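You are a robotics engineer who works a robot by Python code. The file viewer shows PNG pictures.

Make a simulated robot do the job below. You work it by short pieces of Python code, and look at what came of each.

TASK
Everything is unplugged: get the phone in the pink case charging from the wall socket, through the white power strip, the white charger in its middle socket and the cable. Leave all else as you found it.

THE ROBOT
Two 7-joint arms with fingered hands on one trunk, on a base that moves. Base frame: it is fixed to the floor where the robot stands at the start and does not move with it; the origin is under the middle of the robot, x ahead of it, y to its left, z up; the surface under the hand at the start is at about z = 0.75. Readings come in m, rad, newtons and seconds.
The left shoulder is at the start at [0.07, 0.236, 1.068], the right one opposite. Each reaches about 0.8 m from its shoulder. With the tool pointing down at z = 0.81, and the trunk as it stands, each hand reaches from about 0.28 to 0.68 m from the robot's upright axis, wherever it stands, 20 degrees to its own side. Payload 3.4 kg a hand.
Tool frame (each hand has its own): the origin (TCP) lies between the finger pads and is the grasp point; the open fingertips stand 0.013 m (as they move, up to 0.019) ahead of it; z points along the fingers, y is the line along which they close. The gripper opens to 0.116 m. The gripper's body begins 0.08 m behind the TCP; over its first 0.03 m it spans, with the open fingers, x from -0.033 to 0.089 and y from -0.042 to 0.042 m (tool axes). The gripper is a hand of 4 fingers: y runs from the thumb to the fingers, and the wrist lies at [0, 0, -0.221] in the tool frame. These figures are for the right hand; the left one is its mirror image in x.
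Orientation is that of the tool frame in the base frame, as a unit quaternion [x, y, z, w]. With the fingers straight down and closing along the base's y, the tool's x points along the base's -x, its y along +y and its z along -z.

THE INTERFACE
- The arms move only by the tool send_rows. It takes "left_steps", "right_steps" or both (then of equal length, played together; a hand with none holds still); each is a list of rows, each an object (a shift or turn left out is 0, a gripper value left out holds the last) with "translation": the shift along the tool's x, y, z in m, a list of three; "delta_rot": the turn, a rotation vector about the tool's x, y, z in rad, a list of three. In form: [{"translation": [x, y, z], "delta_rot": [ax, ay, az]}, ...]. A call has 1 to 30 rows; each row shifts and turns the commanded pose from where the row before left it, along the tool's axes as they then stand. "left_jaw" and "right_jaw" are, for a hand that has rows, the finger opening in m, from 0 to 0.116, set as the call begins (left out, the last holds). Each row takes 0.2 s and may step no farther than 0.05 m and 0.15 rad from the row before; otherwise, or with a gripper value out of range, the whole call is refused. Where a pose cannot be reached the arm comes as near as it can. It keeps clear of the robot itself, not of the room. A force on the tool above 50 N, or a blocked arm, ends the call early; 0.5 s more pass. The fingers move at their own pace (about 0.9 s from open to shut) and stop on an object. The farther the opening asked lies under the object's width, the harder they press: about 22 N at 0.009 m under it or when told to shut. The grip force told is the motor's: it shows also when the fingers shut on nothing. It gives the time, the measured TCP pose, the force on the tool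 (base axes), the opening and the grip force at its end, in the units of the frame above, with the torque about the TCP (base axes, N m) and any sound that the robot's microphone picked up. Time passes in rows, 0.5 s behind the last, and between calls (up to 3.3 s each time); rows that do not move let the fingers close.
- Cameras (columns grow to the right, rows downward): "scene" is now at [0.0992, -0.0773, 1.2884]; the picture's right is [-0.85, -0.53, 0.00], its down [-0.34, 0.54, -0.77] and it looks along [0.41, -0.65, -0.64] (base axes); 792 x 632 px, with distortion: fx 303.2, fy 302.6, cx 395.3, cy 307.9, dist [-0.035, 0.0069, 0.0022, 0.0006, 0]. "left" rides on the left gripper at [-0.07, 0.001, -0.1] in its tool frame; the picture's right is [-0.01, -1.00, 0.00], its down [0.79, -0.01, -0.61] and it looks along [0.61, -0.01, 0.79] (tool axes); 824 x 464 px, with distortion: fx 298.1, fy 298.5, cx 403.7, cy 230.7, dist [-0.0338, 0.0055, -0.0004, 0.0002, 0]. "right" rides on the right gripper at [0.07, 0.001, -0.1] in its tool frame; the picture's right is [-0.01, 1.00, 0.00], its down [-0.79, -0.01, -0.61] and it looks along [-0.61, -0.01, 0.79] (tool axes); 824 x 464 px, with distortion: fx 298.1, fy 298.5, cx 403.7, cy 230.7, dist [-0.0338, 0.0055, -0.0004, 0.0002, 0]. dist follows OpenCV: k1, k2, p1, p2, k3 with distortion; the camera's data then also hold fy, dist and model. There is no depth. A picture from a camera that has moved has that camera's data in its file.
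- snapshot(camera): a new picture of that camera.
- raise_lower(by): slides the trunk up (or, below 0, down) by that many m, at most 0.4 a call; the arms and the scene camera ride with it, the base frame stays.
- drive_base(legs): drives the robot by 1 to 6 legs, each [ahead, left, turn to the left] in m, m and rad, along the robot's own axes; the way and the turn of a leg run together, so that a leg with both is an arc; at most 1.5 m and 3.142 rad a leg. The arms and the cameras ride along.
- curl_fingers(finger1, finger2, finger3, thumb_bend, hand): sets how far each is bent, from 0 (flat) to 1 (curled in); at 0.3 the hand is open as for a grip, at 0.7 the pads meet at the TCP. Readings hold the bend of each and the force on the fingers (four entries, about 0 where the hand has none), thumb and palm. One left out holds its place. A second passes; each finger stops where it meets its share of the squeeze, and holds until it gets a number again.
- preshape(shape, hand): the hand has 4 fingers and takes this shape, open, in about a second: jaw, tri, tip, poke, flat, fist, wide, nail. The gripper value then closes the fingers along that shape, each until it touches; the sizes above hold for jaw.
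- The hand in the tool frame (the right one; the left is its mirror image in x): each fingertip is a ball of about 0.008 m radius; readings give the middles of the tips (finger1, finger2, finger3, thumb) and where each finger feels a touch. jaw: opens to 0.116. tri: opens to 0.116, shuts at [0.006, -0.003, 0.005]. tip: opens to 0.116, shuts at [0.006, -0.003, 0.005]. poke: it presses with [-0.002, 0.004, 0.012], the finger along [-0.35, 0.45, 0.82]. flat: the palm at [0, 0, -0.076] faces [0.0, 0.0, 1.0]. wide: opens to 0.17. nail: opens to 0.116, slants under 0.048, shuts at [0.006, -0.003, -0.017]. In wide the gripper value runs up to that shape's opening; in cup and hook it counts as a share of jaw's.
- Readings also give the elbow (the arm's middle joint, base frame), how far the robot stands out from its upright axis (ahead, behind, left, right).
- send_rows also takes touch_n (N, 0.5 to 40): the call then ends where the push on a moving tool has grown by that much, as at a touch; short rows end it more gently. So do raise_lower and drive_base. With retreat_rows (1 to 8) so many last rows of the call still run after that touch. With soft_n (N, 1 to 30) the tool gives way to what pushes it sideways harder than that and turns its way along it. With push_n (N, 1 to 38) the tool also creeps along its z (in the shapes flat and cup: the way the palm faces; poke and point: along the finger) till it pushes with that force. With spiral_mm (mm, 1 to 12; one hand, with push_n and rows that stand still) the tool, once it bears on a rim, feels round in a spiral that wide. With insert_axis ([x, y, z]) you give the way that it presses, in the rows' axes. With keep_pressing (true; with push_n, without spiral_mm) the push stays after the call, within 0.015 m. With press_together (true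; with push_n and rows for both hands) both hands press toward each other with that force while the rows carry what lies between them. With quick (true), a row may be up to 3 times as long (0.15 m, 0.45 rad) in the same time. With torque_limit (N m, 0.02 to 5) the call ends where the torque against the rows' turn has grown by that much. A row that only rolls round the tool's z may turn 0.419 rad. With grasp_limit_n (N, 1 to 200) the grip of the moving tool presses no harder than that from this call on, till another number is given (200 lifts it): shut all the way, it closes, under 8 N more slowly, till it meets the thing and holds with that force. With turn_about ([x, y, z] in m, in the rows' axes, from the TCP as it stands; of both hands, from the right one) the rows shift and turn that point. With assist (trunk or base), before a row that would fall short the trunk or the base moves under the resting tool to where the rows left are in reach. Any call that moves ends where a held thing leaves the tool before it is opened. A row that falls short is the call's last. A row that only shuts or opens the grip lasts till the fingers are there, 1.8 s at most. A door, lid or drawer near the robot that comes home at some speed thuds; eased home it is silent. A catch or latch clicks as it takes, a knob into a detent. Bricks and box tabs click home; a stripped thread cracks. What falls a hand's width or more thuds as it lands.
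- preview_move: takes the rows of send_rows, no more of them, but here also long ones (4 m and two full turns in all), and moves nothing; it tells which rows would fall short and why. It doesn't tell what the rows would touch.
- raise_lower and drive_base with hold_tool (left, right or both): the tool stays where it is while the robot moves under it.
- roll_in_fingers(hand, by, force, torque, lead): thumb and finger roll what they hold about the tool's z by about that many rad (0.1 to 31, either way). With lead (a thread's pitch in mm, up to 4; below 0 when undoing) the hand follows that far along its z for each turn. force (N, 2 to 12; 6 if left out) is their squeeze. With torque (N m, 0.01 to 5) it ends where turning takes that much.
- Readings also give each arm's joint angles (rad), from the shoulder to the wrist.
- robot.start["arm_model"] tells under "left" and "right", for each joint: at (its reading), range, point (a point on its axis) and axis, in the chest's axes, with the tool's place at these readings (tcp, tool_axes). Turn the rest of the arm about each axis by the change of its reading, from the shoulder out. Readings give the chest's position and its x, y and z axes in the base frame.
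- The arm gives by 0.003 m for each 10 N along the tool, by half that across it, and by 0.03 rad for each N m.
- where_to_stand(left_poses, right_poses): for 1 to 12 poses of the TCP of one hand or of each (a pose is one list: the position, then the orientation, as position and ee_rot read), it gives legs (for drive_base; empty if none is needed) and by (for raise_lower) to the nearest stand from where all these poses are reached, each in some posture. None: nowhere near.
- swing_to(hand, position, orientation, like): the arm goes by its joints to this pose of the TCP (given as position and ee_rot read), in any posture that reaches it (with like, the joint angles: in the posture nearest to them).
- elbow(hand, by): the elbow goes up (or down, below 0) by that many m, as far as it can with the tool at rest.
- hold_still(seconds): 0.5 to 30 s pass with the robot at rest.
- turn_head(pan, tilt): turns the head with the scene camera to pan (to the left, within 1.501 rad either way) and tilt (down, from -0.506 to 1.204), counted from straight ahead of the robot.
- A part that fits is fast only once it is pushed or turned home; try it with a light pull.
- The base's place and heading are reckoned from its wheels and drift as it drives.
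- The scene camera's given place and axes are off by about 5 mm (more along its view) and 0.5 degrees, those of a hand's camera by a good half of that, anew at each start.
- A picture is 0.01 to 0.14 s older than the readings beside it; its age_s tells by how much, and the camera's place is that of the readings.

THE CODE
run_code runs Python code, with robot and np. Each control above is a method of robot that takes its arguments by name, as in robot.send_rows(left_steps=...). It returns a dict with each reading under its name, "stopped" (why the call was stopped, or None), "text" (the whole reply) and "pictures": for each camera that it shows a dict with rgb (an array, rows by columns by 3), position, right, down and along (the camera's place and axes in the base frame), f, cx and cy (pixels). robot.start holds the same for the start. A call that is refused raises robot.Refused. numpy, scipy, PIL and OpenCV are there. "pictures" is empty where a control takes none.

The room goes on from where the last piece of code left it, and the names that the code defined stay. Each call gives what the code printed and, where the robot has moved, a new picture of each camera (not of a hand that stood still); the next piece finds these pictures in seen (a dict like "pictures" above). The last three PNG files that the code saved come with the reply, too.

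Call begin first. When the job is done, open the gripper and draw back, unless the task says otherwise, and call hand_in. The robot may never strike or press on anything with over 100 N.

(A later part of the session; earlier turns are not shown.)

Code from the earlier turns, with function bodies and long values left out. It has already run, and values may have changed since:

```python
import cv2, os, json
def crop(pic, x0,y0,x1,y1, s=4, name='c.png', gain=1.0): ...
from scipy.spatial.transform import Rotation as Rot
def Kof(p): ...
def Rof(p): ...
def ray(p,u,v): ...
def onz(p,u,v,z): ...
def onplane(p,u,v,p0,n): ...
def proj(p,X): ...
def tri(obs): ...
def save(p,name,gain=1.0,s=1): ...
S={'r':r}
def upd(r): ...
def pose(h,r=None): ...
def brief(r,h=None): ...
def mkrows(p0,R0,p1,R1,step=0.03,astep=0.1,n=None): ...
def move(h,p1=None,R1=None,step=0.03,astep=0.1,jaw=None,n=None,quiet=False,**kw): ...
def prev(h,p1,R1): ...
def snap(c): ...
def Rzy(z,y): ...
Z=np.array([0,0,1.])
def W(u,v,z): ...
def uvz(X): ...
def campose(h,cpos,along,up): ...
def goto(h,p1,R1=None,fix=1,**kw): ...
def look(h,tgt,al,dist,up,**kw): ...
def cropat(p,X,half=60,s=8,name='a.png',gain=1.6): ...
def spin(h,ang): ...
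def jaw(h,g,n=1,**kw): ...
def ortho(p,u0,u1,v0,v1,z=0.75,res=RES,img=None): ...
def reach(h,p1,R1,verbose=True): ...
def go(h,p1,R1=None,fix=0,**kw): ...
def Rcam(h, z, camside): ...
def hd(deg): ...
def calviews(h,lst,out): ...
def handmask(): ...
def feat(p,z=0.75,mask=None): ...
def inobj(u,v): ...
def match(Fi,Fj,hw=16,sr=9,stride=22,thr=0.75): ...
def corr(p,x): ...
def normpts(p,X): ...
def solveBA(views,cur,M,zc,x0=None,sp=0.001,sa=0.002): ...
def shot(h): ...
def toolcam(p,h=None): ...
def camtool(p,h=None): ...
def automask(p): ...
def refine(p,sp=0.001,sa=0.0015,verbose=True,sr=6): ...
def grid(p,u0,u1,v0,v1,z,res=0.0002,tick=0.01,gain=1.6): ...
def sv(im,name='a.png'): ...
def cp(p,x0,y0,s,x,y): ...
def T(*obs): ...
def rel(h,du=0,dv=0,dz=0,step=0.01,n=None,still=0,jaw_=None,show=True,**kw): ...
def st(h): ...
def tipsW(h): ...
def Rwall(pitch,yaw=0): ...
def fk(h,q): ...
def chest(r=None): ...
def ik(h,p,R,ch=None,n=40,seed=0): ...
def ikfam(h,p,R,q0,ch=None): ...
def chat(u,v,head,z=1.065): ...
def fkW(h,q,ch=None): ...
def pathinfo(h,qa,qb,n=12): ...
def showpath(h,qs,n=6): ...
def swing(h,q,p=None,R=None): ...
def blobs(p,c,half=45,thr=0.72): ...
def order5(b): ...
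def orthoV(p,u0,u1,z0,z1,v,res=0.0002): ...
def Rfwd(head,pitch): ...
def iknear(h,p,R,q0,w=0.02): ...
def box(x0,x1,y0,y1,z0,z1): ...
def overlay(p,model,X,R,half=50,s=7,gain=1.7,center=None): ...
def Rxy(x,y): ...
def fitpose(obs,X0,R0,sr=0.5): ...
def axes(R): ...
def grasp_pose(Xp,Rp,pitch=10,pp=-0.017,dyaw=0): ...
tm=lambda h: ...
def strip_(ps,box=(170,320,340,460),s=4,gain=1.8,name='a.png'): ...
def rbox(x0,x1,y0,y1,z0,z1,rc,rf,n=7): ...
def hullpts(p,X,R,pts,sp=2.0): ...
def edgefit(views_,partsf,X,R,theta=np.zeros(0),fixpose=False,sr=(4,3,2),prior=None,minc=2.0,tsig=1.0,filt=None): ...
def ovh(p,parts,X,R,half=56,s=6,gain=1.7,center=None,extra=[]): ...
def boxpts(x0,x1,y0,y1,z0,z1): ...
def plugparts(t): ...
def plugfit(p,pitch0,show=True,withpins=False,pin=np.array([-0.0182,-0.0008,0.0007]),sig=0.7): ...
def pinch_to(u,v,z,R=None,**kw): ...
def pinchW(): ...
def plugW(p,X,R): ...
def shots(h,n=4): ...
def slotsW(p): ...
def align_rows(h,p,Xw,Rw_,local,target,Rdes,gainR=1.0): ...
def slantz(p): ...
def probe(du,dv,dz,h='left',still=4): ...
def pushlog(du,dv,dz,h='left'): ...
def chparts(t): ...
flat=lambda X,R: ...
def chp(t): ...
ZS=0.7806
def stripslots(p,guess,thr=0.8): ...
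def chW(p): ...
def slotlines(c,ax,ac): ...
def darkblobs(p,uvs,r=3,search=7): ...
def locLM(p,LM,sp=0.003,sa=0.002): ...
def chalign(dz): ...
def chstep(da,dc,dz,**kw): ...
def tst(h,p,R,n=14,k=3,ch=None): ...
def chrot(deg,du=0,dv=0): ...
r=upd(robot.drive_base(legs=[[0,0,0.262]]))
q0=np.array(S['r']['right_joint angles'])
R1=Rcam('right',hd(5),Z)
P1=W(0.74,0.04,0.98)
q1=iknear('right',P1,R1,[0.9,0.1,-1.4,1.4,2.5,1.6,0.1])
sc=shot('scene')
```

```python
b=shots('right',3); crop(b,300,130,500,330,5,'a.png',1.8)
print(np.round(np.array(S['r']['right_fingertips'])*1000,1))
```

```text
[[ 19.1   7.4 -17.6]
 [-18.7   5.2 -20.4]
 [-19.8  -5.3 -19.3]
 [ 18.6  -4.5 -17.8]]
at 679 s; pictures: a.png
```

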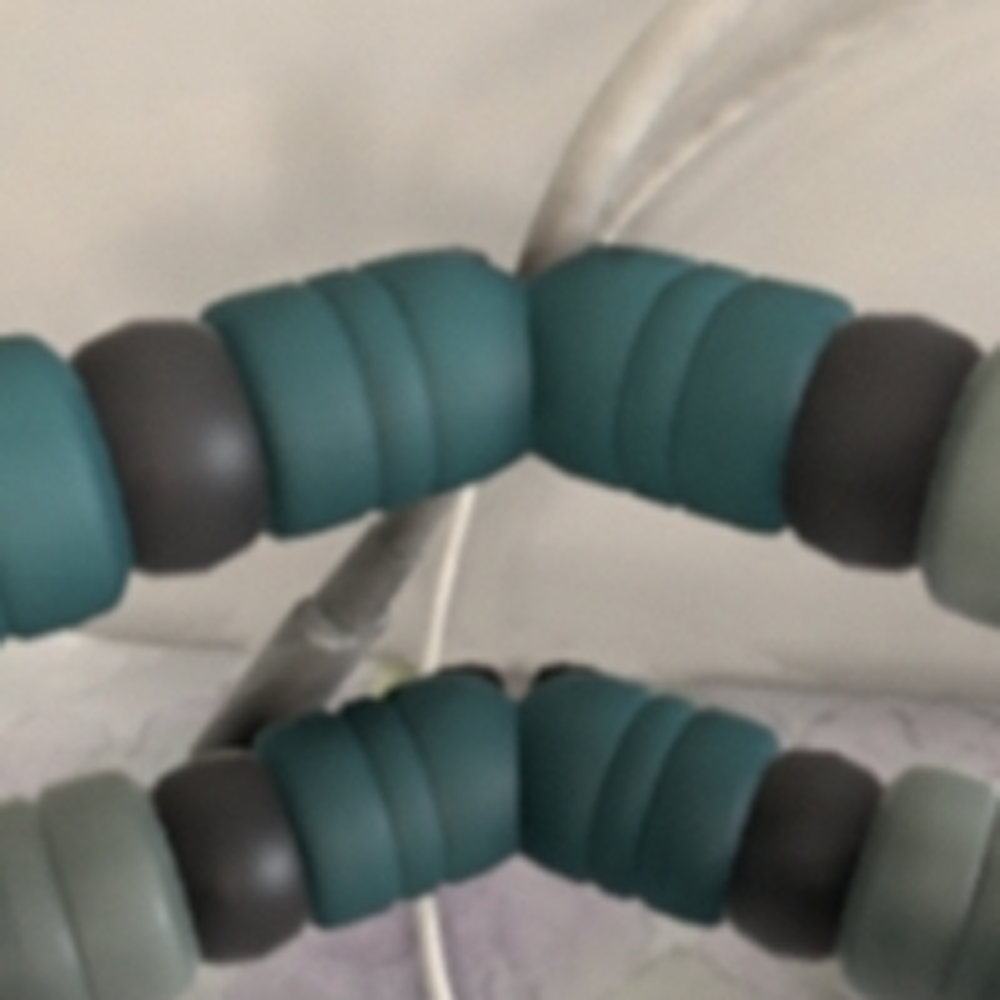

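```python
print(S['r']['left_joint angles'])
for hh,pt_ in [(-45,15),(-45,30),(-55,20)]:
    z=hd(hh)*np.cos(np.radians(pt_))-Z*np.sin(np.radians(pt_))
    Rl=Rcam('left',z,-Z); 
    for cs,nm in [(-Z,'down'),(Z,'up'),(hd(hh+90),'leftside')]:
        Rl=Rcam('left',z,cs); pl=W(0.66,0.22,0.95)
        print(hh,pt_,nm,reach('left',pl,Rl,verbose=False),end=''); tst('left',pl,Rl,n=8,k=2)
```

```text
[1.667, 1.196, -1.435, 1.967, -1.655, 1.555, -0.801]
-45 15 down True    [(0.68, [0.6, 0.7, -0.4, 1.8, -1.6, 0.9, 1.0], [0.24, 0.44, 0.89]), (0.68, [0.6, 0.7, -0.5, 1.8, -1.6, 0.8, 1.0], [0.23, 0.44, 0.89])]
-45 15 up True    [(0.68, [0.6, 0.7, -0.5, 1.8, -1.6, 0.8, -2.1], [0.23, 0.44, 0.89]), (0.68, [0.6, 0.7, -0.4, 1.8, -1.6, 0.8, -2.1], [0.23, 0.44, 0.89])]
-45 15 leftside True    [(0.68, [0.5, 0.6, -0.3, 1.8, -1.7, 0.9, -0.6], [0.24, 0.42, 0.87]), (0.68, [0.6, 0.7, -0.5, 1.8, -1.6, 0.8, -0.6], [0.23, 0.44, 0.9])]
-45 30 down True    [(0.71, [0.8, 0.6, -0.5, 1.8, -1.8, 1.1, 1.2], [0.27, 0.44, 0.92]), (0.71, [0.8, 0.6, -0.5, 1.8, -1.8, 1.2, 1.2], [0.27, 0.43, 0.91])]
-45 30 up True    [(0.71, [1.0, 0.9, -0.9, 1.8, -1.6, 0.9, -1.9], [0.26, 0.48, 0.98]), (0.71, [0.8, 0.7, -0.6, 1.8, -1.7, 1.0, -1.9], [0.26, 0.45, 0.94])]
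-45 30 leftside True    [(0.71, [1.1, 0.9, -0.9, 1.8, -1.6, 0.8, -0.3], [0.26, 0.48, 0.98]), (0.71, [0.8, 0.7, -0.6, 1.8, -1.7, 1.1, -0.3], [0.27, 0.45, 0.93])]
-55 20 down True    [(0.85, [0.7, 0.6, -0.5, 1.7, -1.5, 1.1, 0.8], [0.26, 0.43, 0.91]), (0.85, [0.7, 0.6, -0.4, 1.7, -1.5, 1.1, 0.8], [0.27, 0.42, 0.9])]
-55 20 up True    [(0.69, [0.7, 0.5, -0.4, 1.7, -1.6, 1.2, -2.3], [0.27, 0.42, 0.89]), (0.69, [0.7, 0.6, -0.4, 1.7, -1.5, 1.1, -2.3], [0.27, 0.43, 0.9])]
-55 20 leftside True    [(0.85, [0.7, 0.6, -0.4, 1.7, -1.5, 1.1, -0.7], [0.26, 0.43, 0.9]), (0.85, [1.0, 0.9, -1.0, 1.7, -1.1, 0.8, -0.8], [0.25, 0.48, 0.98])]
at 679 s; pictures: scene
```

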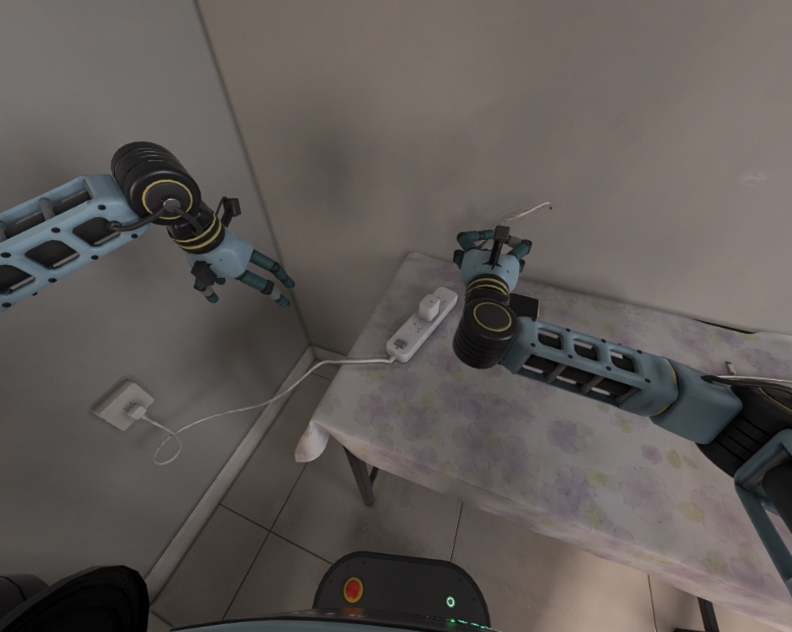

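```python
Rl=Rcam('left',hd(-55),Z)
go('left',W(0.58,0.33,0.93),Rl,step=0.03,astep=0.1)
go('left',W(0.67,0.20,0.915),Rl,step=0.02)
a=shots('left',3); sv(np.clip(cv2.resize(a['rgb'],None,fx=1.8,fy=1.8,interpolation=cv2.INTER_CUBIC)*1.6,0,255).astype(np.uint8),'a.png'); print(S['r']['left_joint angles'])
```

```text
left at [0.5795 0.3304 0.931 ] err mm [-0.5  0.4  1. ] ang [-0.001 -0.001  0.001] F [-0.4, 0.7, 0.5] stop None
left at [0.6695 0.1981 0.9147] err mm [-0.5 -1.9 -0.3] ang [ 0.    -0.001  0.001] F [-0.3, -0.2, -0.3] stop None
[0.532, 0.557, -0.503, 1.557, -1.058, 0.813, -2.848]
at 687 s; pictures: scene, right, left, a.png
```

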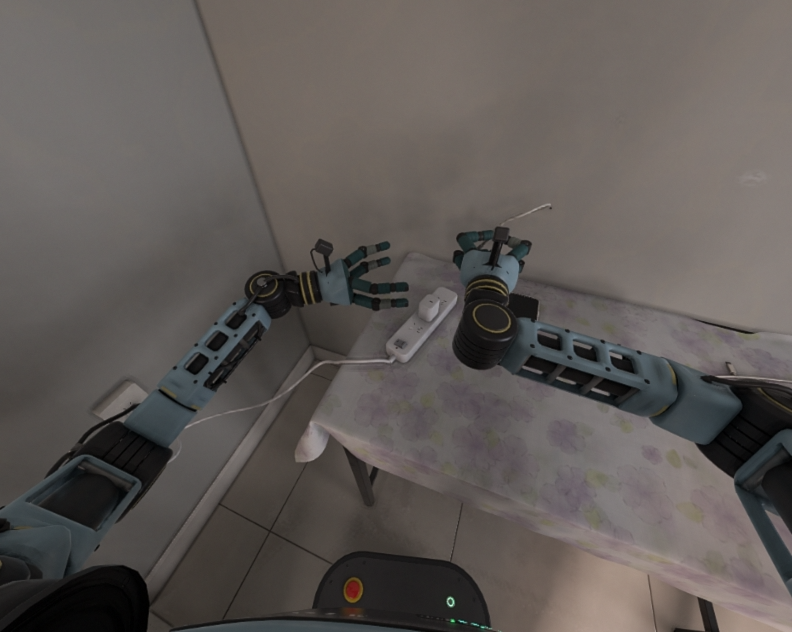

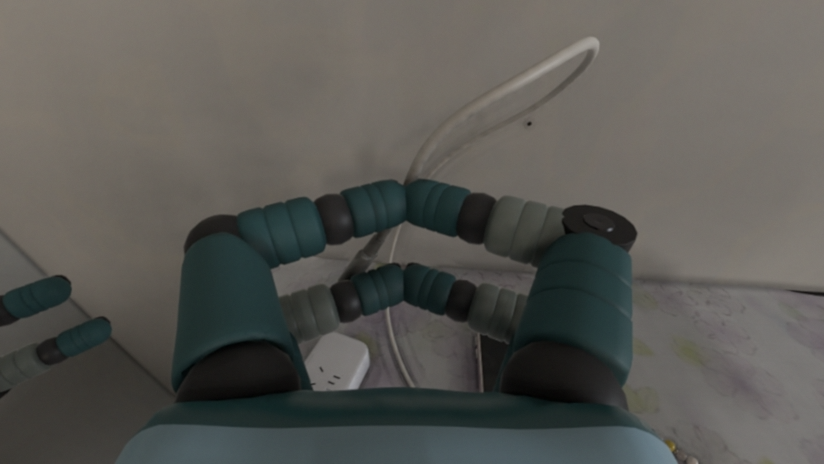

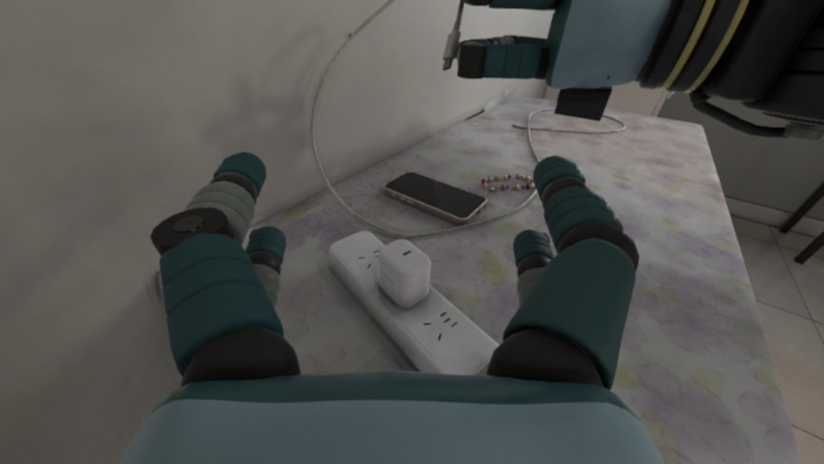

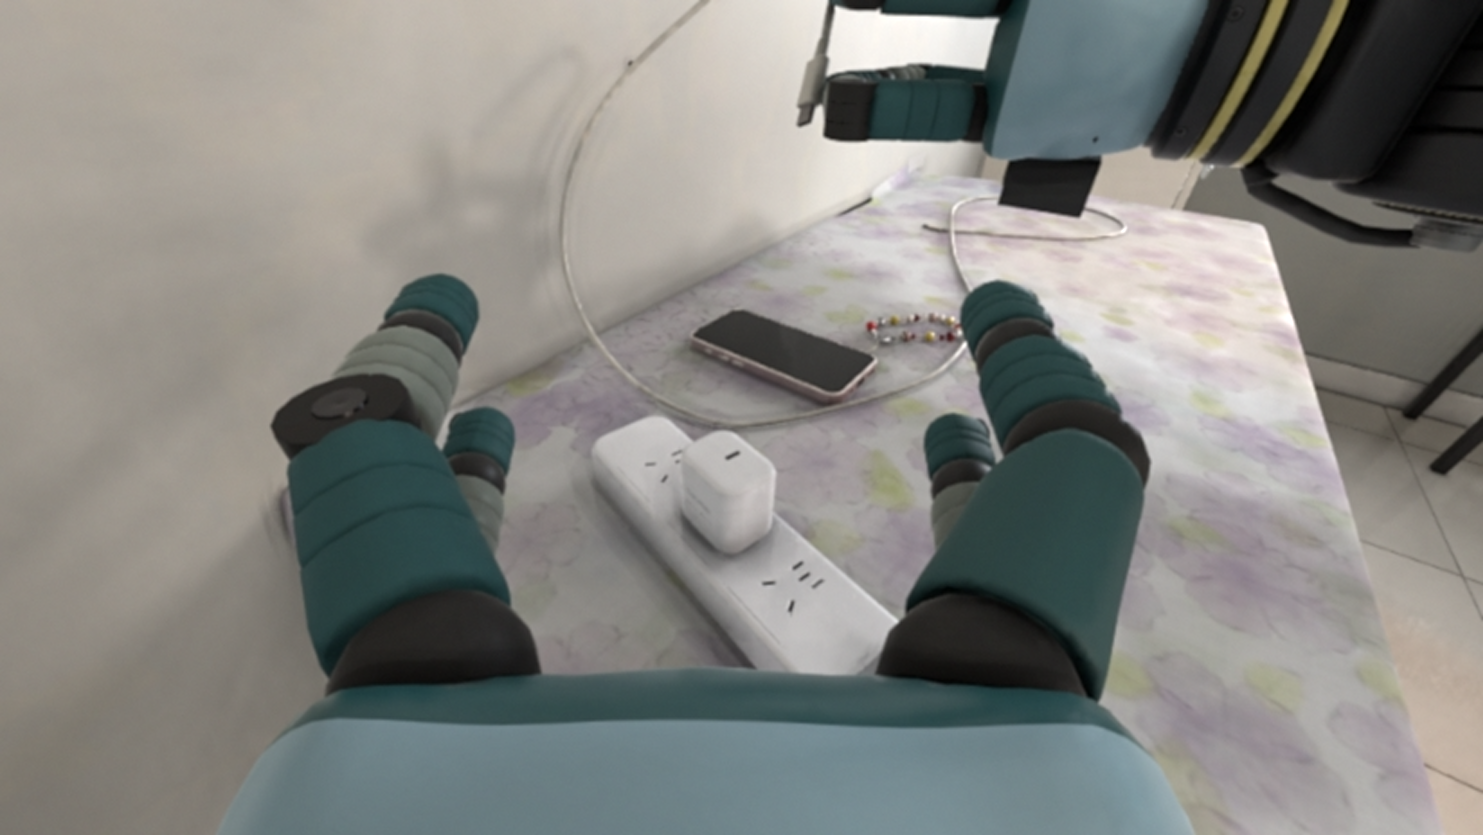

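```python
def tips(h): print(h,S['r'][h+'_shape'],S['r'][h+'_bend'],np.round(np.array(S['r'][h+'_fingertips'])*1000,1).tolist(),'gf',S['r'][h+'_finger_force'],S['r'][h+'_finger forces'])
tips('right')
upd(robot.preshape(shape='nail',hand='left')); jaw('left',0.0,n=6,grasp_limit_n=20); tips('left')
upd(robot.curl_fingers(finger2=0.5,finger3=0.5,hand='left')); tips('left'); a1=shot('left')
upd(robot.curl_fingers(finger2=0.5,finger3=0.5,hand='left')); tips('left')
upd(robot.curl_fingers(finger2=0.8,finger3=0.8,hand='left')); tips('left'); a2=shot('left')
upd(robot.curl_fingers(finger2=1.0,finger3=1.0,hand='left')); tips('left'); a3=shot('left')
strip_([a1,a2,a3],box=(120,400,170,630),s=1,gain=1.8)
```

```text
right nail [0.76, 0.77, 0.77, 0.57] [[19.1, 7.4, -17.6], [-18.7, 5.2, -20.4], [-19.8, -5.3, -19.3], [18.6, -4.5, -17.8]] gf 19.8 [0.0, 0.0, 0.0, 0.0, 0.0, 0.0]
left nail [0.76, 0.78, 0.77, 0.57] [[-19.5, 6.6, -17.4], [19.1, 4.5, -18.4], [19.0, -6.8, -19.1], [-18.5, -3.3, -19.0]] gf 20.4 [0.0, 0.0, 0.0, 0.0, 0.0, 0.0]
left fingers [0.76, 0.64, 0.65, 0.57] [[-19.2, 6.1, -18.1], [19.2, 19.7, -4.3], [18.6, -19.0, -6.2], [-19.2, -3.2, -17.5]] gf 0.0 [0.0, 0.0, 0.0, 0.0, 0.0, 0.0]
left fingers [0.76, 0.51, 0.52, 0.57] [[-19.2, 6.1, -18.1], [19.5, 35.1, 5.8], [19.2, -34.5, 3.7], [-19.2, -3.2, -17.5]] gf 0.0 [0.0, 0.1, 0.1, 0.0, 0.0, 0.0]
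left fingers [0.76, 0.72, 0.72, 0.57] [[-19.2, 6.1, -18.1], [18.5, 6.1, -1.0], [18.8, -5.8, -0.5], [-19.2, -3.2, -17.5]] gf 0.1 [0.1, 0.1, 0.1, 0.0, 0.1, 0.1]
left fingers [0.76, 0.73, 0.72, 0.57] [[-19.2, 6.1, -18.1], [18.9, 6.1, -1.6], [18.8, -5.8, -0.5], [-19.2, -3.2, -17.5]] gf 0.0 [0.0, 0.1, 0.1, 0.0, 0.0, 0.1]
at 699 s; pictures: scene, left, a.png
```

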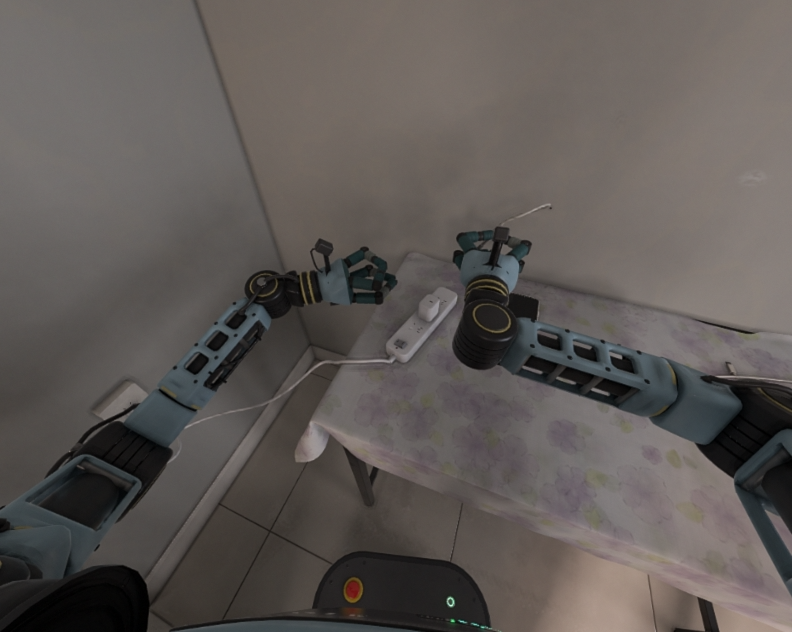

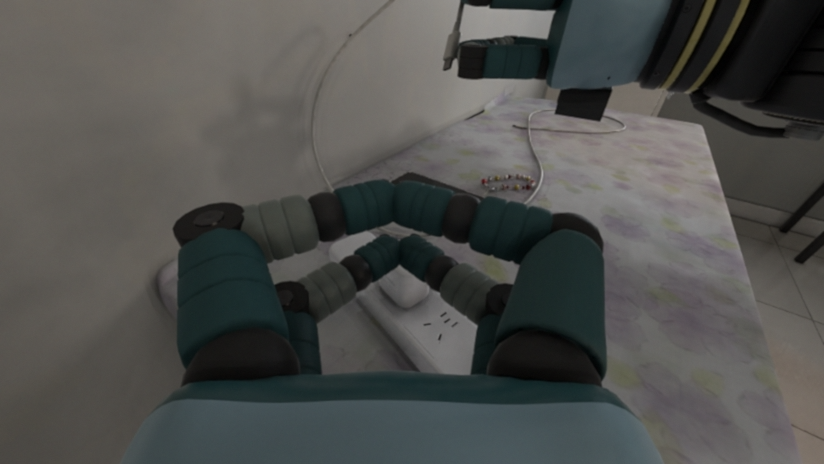

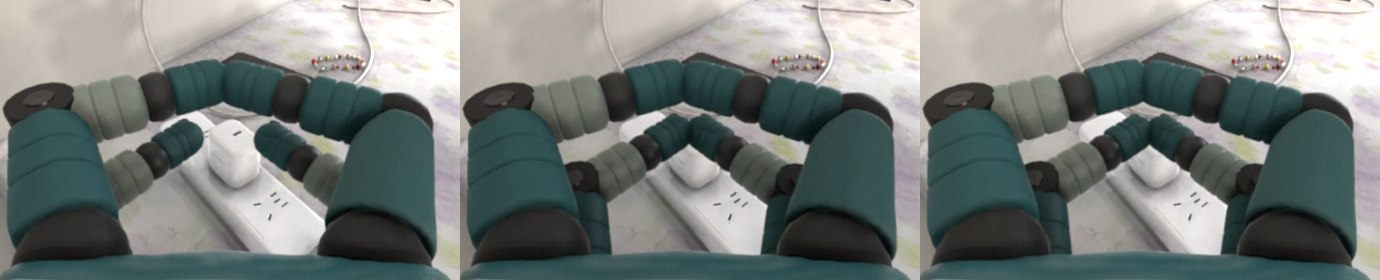

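```python
upd(robot.preshape(shape='jaw',hand='left')); jaw('left',0.116,n=2,grasp_limit_n=200)
go('left',W(0.67,0.20,0.965),Rl,step=0.02)
def about(h,local,rvW,**kw):
    p,R=pose(h); c=p+R.apply(local); R2=Rot.from_rotvec(rvW)*R
    return go(h,c-R2.apply(local),R2,**kw)
PIN=np.array([0.019,0,-0.010])
ps=[shots('right',2)]; qs=[shots('left',2)]
p,R=pose('right'); yW=R.apply([0,1,0]); 
sgn=np.sign(np.cross(yW,R.apply([0,0,1]))@(-Z))
about('right',PIN,sgn*yW*np.radians(15),step=0.01,astep=0.04); print(S['r']['right_joint angles'])
ps.append(shots('right',2)); qs.append(shots('left',2))
strip_(ps,box=(130,330,300,500),s=3,gain=1.8,name='a.png'); strip_(qs,box=(0,200,380,580),s=3,gain=1.8,name='b.png')
```

```text
left at [0.671  0.1991 0.9643] err mm [ 1.  -0.9 -0.7] ang [-0.  0.  0.] F [0.4, 0.9, 0.3] stop None
right at [0.7353 0.04   0.9777] err mm [ 0.6  0.  -0.1] ang [-0.004  0.001  0.   ] F [0.3, 0.5, -0.2] stop None
[0.757, 0.38, -0.845, 2.037, 2.854, 1.534, -0.59]
at 704 s; pictures: scene, right, left, a.png, b.png
```

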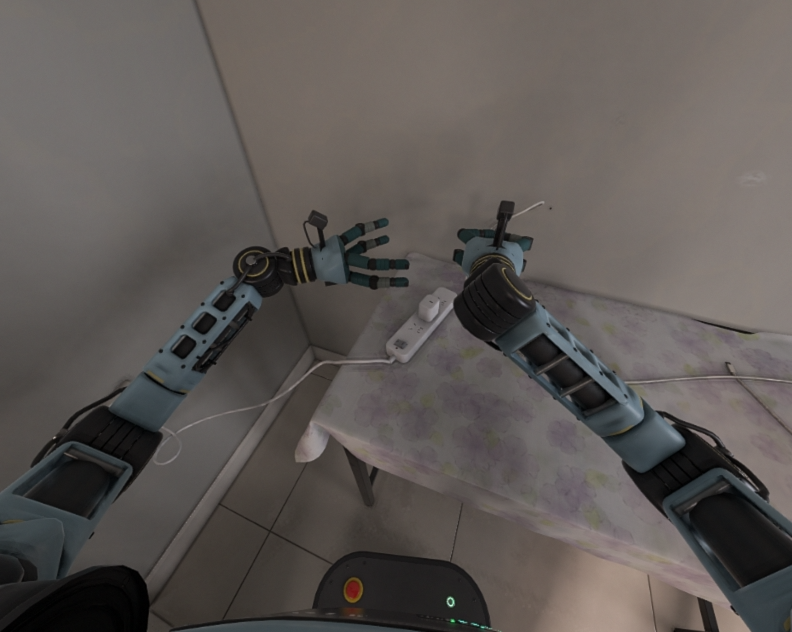

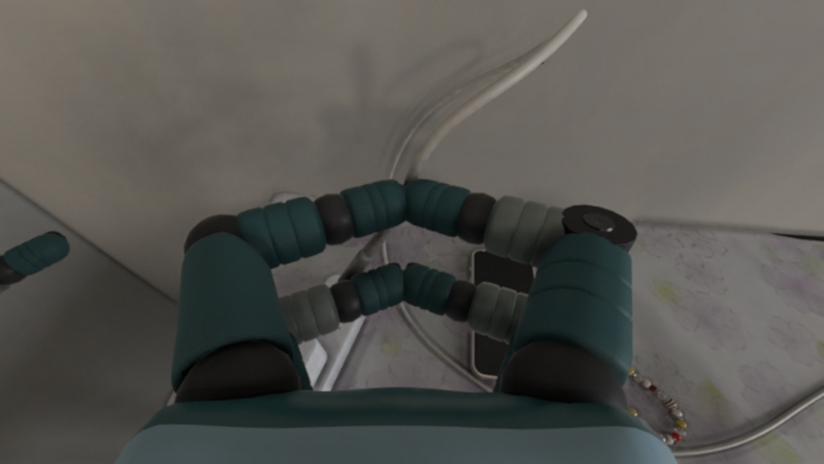

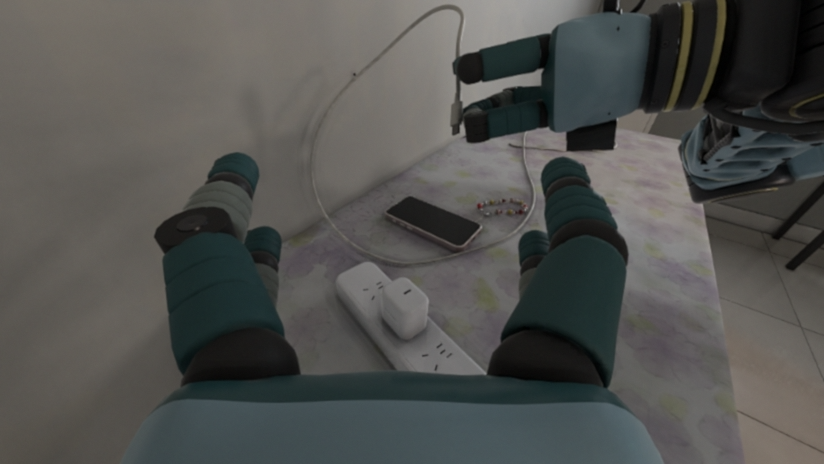

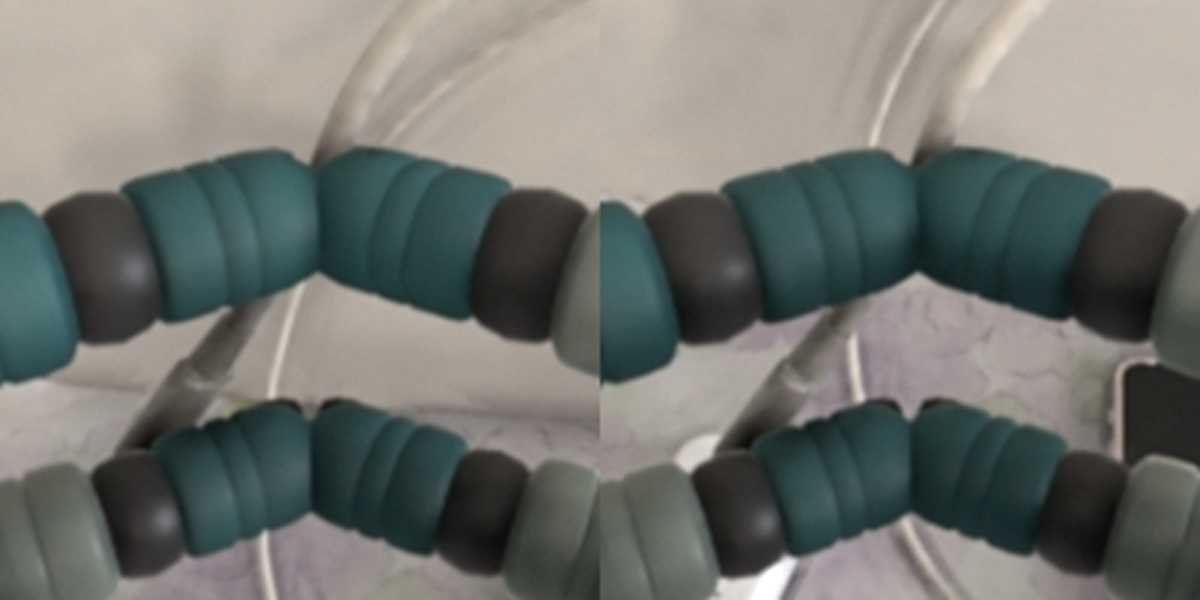

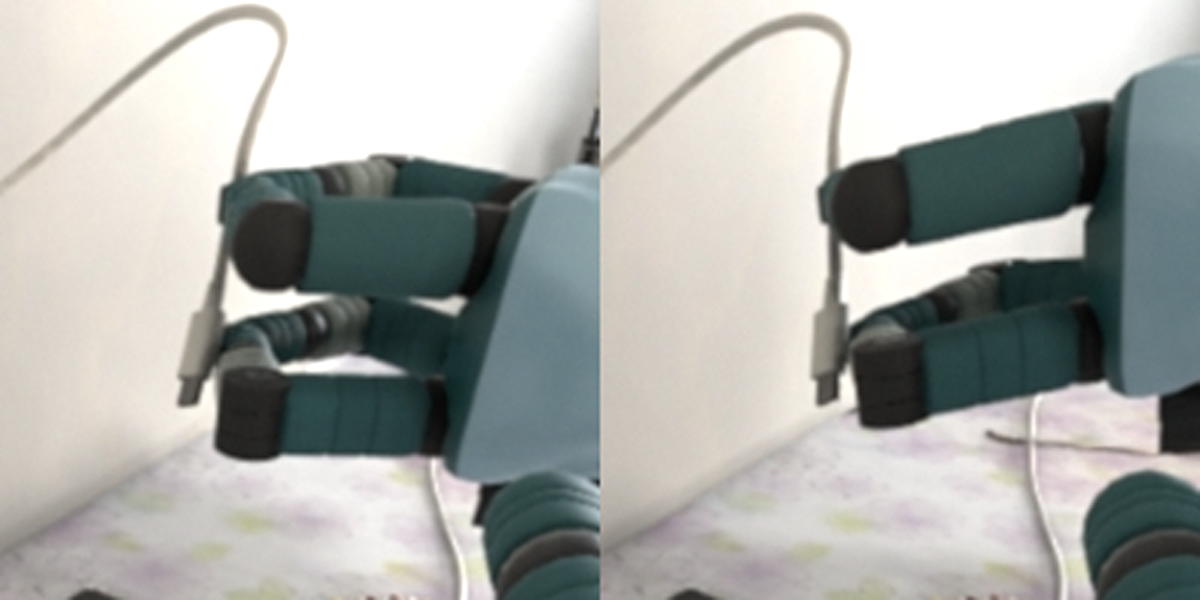

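```python
pr,pl_=ps[-1],qs[-1]
crop(pl_,425,70,495,150,12,'a.png',1.8); crop(pr,325,220,425,320,9,'b.png',2.2)
X=T((pr,365,256.7),(pl_,457,95)); p,R=pose('right'); print(np.round(R.inv().apply(X-p)*1000,1))
```

```text
[717.4  52.8 981.7] [(np.float64(-0.8), np.float64(-4.7)), (np.float64(1.7), np.float64(1.5))]
[ -0.4 -14.2 -17.2]
at 704 s; pictures: a.png, b.png
```

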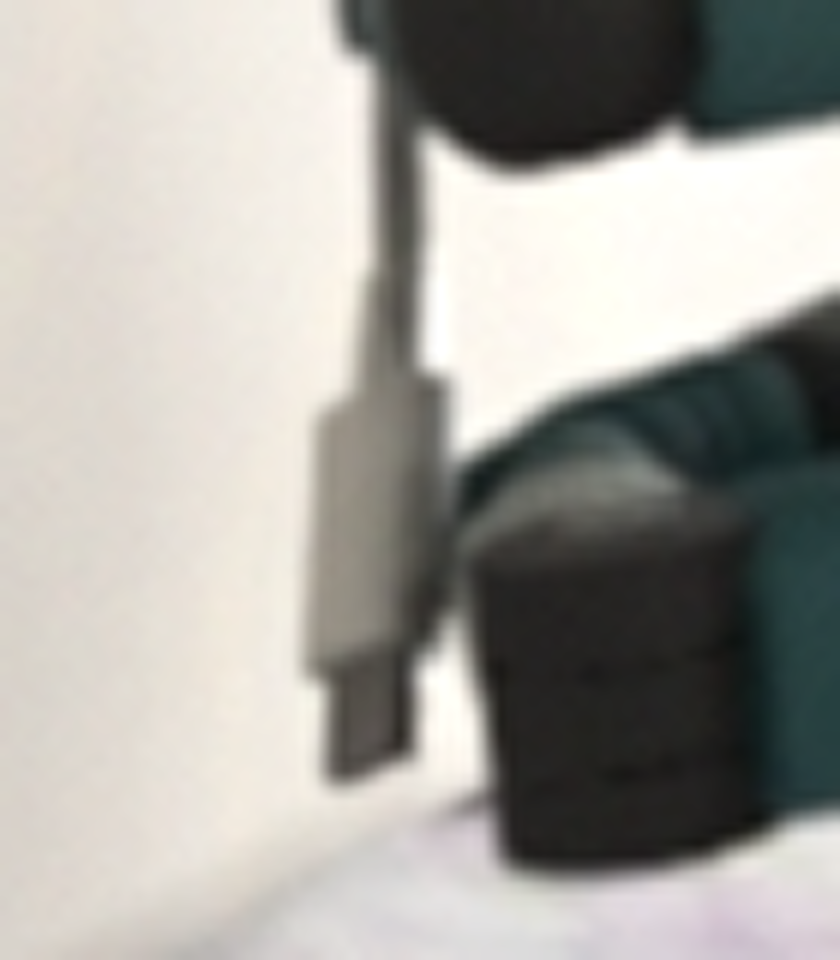

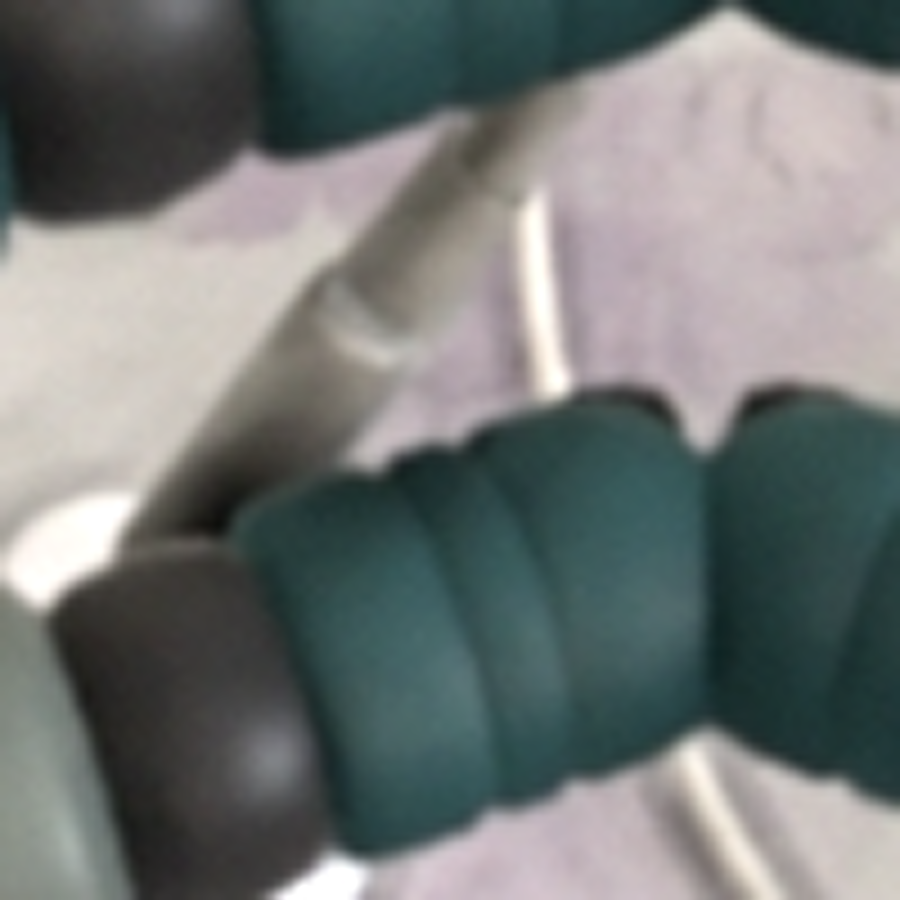

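```python
p,R=pose('right')
for nm,o1,o2 in [('strain',(500,160),(398,275)),('back',(385,290),(385,395))]:
    X=T(cp(pr,325,220,9,*o1),cp(pl_,425,70,12,*o2)); print(nm,np.round(R.inv().apply(X-p)*1000,1))
```

```text
[722.2  47.  983.7] [(np.float64(0.4), np.float64(2.2)), (np.float64(-0.8), np.float64(-0.8))]
strain [  2.6  -8.1 -13.6]
[719.6  52.3 977.2] [(np.float64(0.3), np.float64(1.9)), (np.float64(-0.7), np.float64(-0.6))]
back [ -4.2 -13.5 -14. ]
at 704 s; pictures: none, as the robot has not moved
```

```python
go('left',W(0.60,0.27,0.99),Rcam('left',hd(-55),Z),step=0.02)
z=hd(25); cs=Z*np.cos(np.radians(15))+hd(-65)*np.sin(np.radians(15))
R2=Rcam('right',z,cs); P2=W(0.69,0.07,0.95)
tst('right',P2,R2,n=8,k=2)
go('right',P2,R2,step=0.006,astep=0.03); print(S['r']['right_joint angles'])
b=shots('right',2); a=shots('left',2)
```

```text
left at [0.6007 0.2723 0.9912] err mm [0.7 2.3 1.2] ang [-0.004  0.001 -0.001] F [-0.9, 0.1, -0.5] stop None
    [(0.34, [0.1, 0.0, -0.4, 2.2, -0.4, -0.7, 2.2], [0.29, -0.2, 0.79]), (0.3, [1.3, 0.8, -1.7, 2.2, -0.4, -1.3, -2.7], [0.5, -0.32, 1.01])]
right at [0.6889 0.0709 0.9507] err mm [-1.1  0.9  0.7] ang [ 0.002 -0.006  0.002] F [-0.1, 0.4, -0.2] stop None
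[0.347, 0.473, -0.744, 2.185, 2.625, 0.92, -0.337]
at 711 s; pictures: scene, right, left
```

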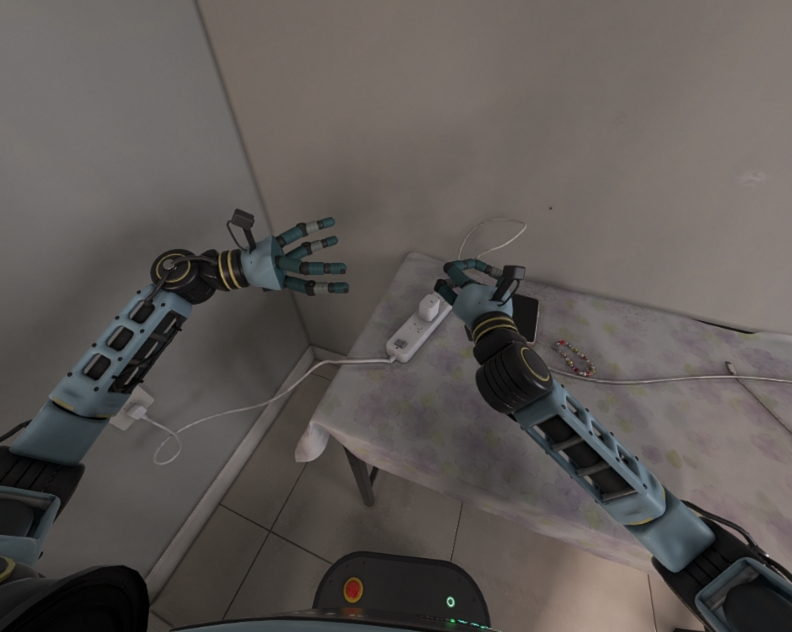

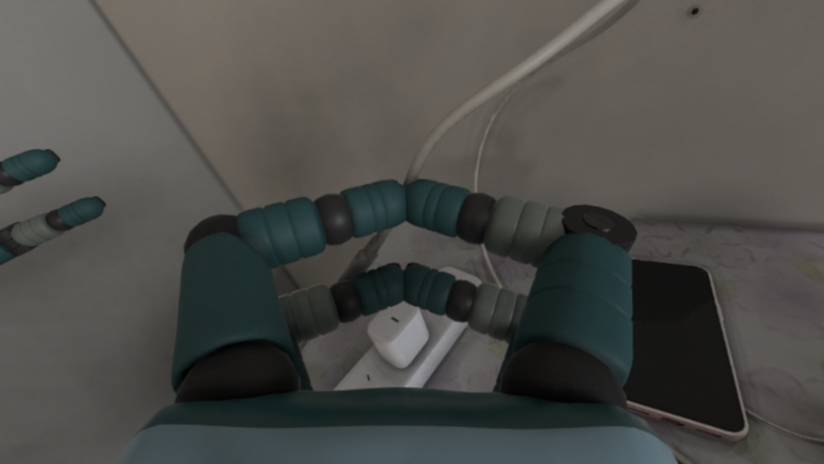

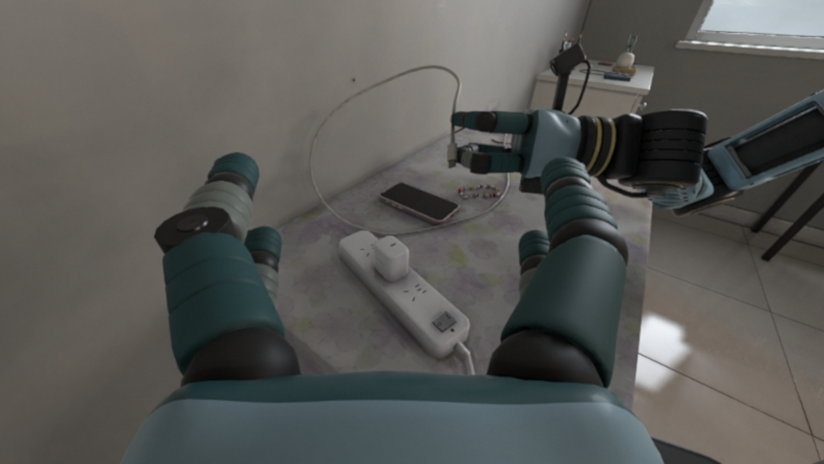

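```python
from scipy.interpolate import splprep, splev
def dense(pts,n=400):
    pts=np.array(pts,float); tck,u=splprep(pts.T,s=0,k=min(3,len(pts)-1)); return np.array(splev(np.linspace(0,1,n),tck)).T
def curve3(pa,A,pb,B,verbose=True):
    Bd=dense(B); out=[]
    rb=[ray(pb,*q) for q in Bd]; ob=rb[0][0]; Db=np.array([r[1]/np.linalg.norm(r[1]) for r in rb])
    for q in A:
        o,d=ray(pa,*q); nrm=np.cross(d,ob-o); nrm/=np.linalg.norm(nrm); e=Db@nrm
        idx=np.where(e[:-1]*e[1:]<=0)[0]
        c=[tri([(pa,*q),(pb,*Bd[i])])[0] for i in idx]; out.append(c)
        if verbose: print(q,[np.round(uvz(x)*1000).tolist() for x in c])
    return out
A=[(411,180),(420,158),(432,138),(450,120),(480,98),(520,72),(560,44),(600,14)]
B=[(453,125),(454,112),(456,98),(458.5,86),(457,76),(450,69),(438,66),(420,68),(395,77),(370,88),(340,107),(320,130),(311,160)]
im1=np.clip(b['rgb']*1.6,0,255).astype(np.uint8); im2=np.clip(a['rgb']*1.6,0,255).astype(np.uint8)
c1=cv2.resize(im1[0:230,340:660],None,fx=2.5,fy=2.5,interpolation=cv2.INTER_CUBIC); c2=cv2.resize(im2[55:170,370:490],None,fx=5,fy=5,interpolation=cv2.INTER_CUBIC)
for q in A: cv2.circle(c1,(int((q[0]-340+.5)*2.5),int((q[1]+.5)*2.5)),2,(255,0,0),-1)
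for q in B: cv2.circle(c2,(int((q[0]-370+.5)*5),int((q[1]-55+.5)*5)),2,(255,0,0),-1)
sv(np.hstack([c1,c2]),'a.png')
CC=curve3(b,A,a,B); p,R=pose('right'); print('pin',np.round(uvz(p+R.apply(PIN))*1000))
```

```text
(411, 180) [[682.0, 57.0, 972.0]]
(420, 158) [[685.0, 52.0, 979.0]]
(432, 138) [[687.0, 47.0, 984.0], [842.0, 123.0, 918.0]]
(450, 120) [[689.0, 42.0, 988.0], [849.0, 105.0, 930.0]]
(480, 98) [[692.0, 33.0, 992.0], [853.0, 79.0, 944.0]]
(520, 72) [[697.0, 23.0, 996.0], [847.0, 47.0, 959.0]]
(560, 44) [[703.0, 14.0, 1000.0], [821.0, 20.0, 977.0]]
(600, 14) [[713.0, 5.0, 1003.0], [790.0, 2.0, 992.0]]
pin [682.  62. 969.]
at 711 s; pictures: a.png
```

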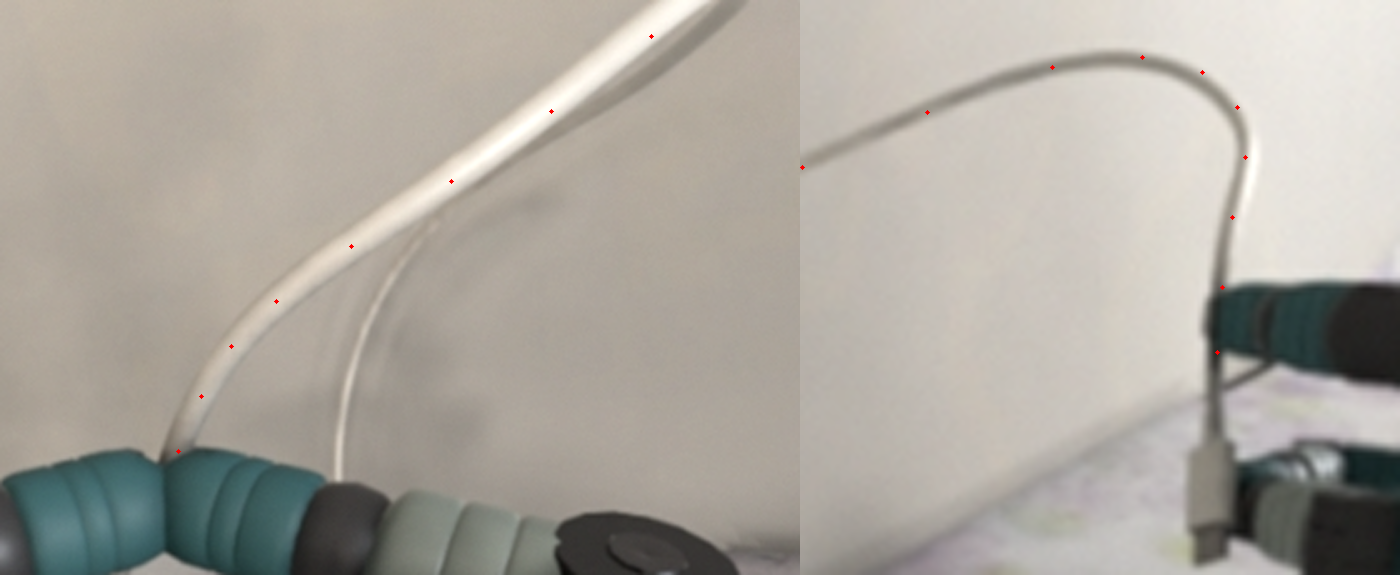

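```python
R2=Rcam('right',hd(28),Z); P2=W(0.675,0.11,0.94)
go('right',P2,R2,step=0.005,astep=0.025); print(S['r']['right_joint angles'])
z=hd(-58)*np.cos(np.radians(50))-Z*np.sin(np.radians(50)); Rl=Rcam('left',z,Z)
pl=W(0.685,0.07,0.995)-0.09*z
tst('left',W(0.685,0.07,0.995),Rl,n=8,k=2)
go('left',W(0.60,0.25,1.05),Rl,step=0.02,astep=0.1)
jaw('left',0.05,n=3)
go('left',pl,Rl,step=0.015); print(S['r']['left_joint angles'])
b=shots('right',2); a=shots('left',2)
```

```text
right at [0.6739 0.1088 0.9398] err mm [-1.1 -1.2 -0.2] ang [-0.001  0.001 -0.   ] F [-0.5, -0.4, -0.7] stop None
[0.431, 0.442, -0.883, 2.119, 2.56, 0.941, -0.513]
    [(0.73, [1.7, 0.3, -1.5, 1.3, -1.3, 1.1, -1.9], [0.37, 0.38, 1.11]), (0.68, [1.5, 0.3, -1.2, 1.3, -1.6, 1.3, -1.8], [0.38, 0.37, 1.06])]
left at [0.5993 0.2483 1.0486] err mm [-0.7 -1.7 -1.4] ang [-0.005  0.001  0.002] F [-0.3, -0.3, -0.1] stop None
left at [0.6539 0.1199 1.0657] err mm [-0.4  0.8  1.8] ang [0.006 0.002 0.003] F [-0.7, -1.0, -0.4] stop None
[1.511, 0.374, -0.932, 1.436, -1.553, 1.494, -1.799]
at 726 s; pictures: scene, right, left
```

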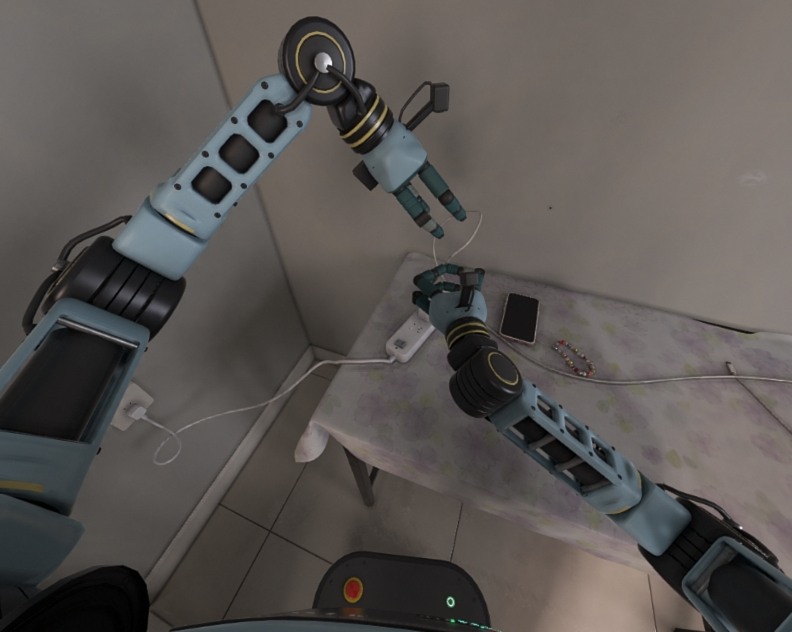

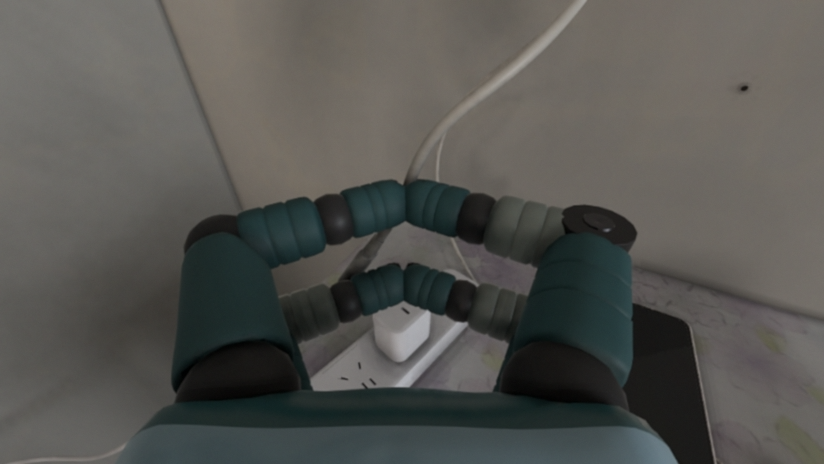

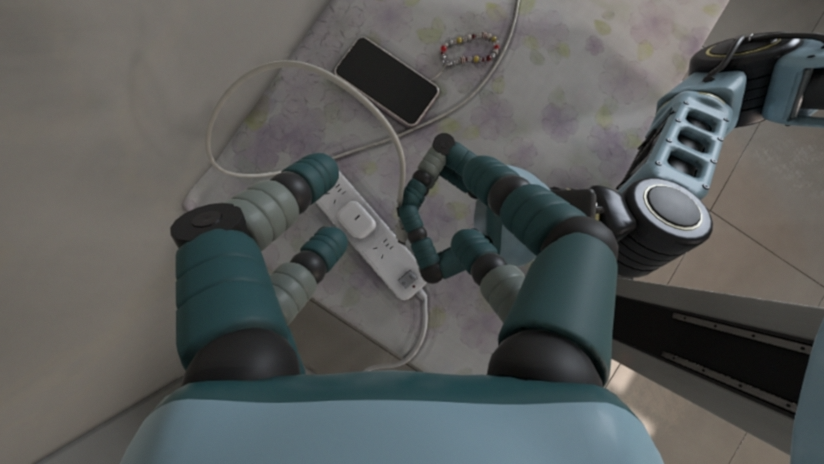

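```python
A=[(411,180),(419,159),(431,138),(450,119),(480,95),(510,70),(545,39),(578,4)]
B=[(402,212),(403,195),(404,175),(401.5,155),(395,137),(383,118),(366,101),(345,84),(322,71),(300,64),(275,64),(245,77),(220,104)]
def showAB(b,A,boxA,sA,a,B,boxB,sB,name='a.png'):
    out=[]
    for p,P,bx,s in [(b,A,boxA,sA),(a,B,boxB,sB)]:
        im=np.clip(p['rgb']*1.7,0,255).astype(np.uint8); c=cv2.resize(im[bx[0]:bx[1],bx[2]:bx[3]],None,fx=s,fy=s,interpolation=cv2.INTER_CUBIC)
        for q in P: cv2.circle(c,(int((q[0]-bx[2]+.5)*s),int((q[1]-bx[0]+.5)*s)),2,(255,0,0),-1)
        out.append(c)
    H=max(o.shape[0] for o in out); sv(np.hstack([np.pad(o,((0,H-o.shape[0]),(0,0),(0,0))) for o in out]),name)
showAB(b,A,(0,230,380,620),3,a,B,(40,270,250,450),3)
CC=curve3(b,A,a,B); p,R=pose('right'); print('pin',np.round(uvz(p+R.apply(PIN))*1000))
```

```text
(411, 180) [[664.0, 98.0, 966.0]]
(419, 159) [[665.0, 96.0, 973.0]]
(431, 138) [[667.0, 93.0, 980.0]]
(450, 119) [[669.0, 88.0, 985.0]]
(480, 95) [[673.0, 82.0, 992.0]]
(510, 70) [[679.0, 76.0, 997.0], [819.0, 101.0, 976.0]]
(545, 39) [[688.0, 70.0, 1004.0], [796.0, 81.0, 996.0]]
(578, 4) [[706.0, 64.0, 1012.0], [767.0, 67.0, 1012.0]]
pin [665. 103. 959.]
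at 726 s; pictures: a.png
```

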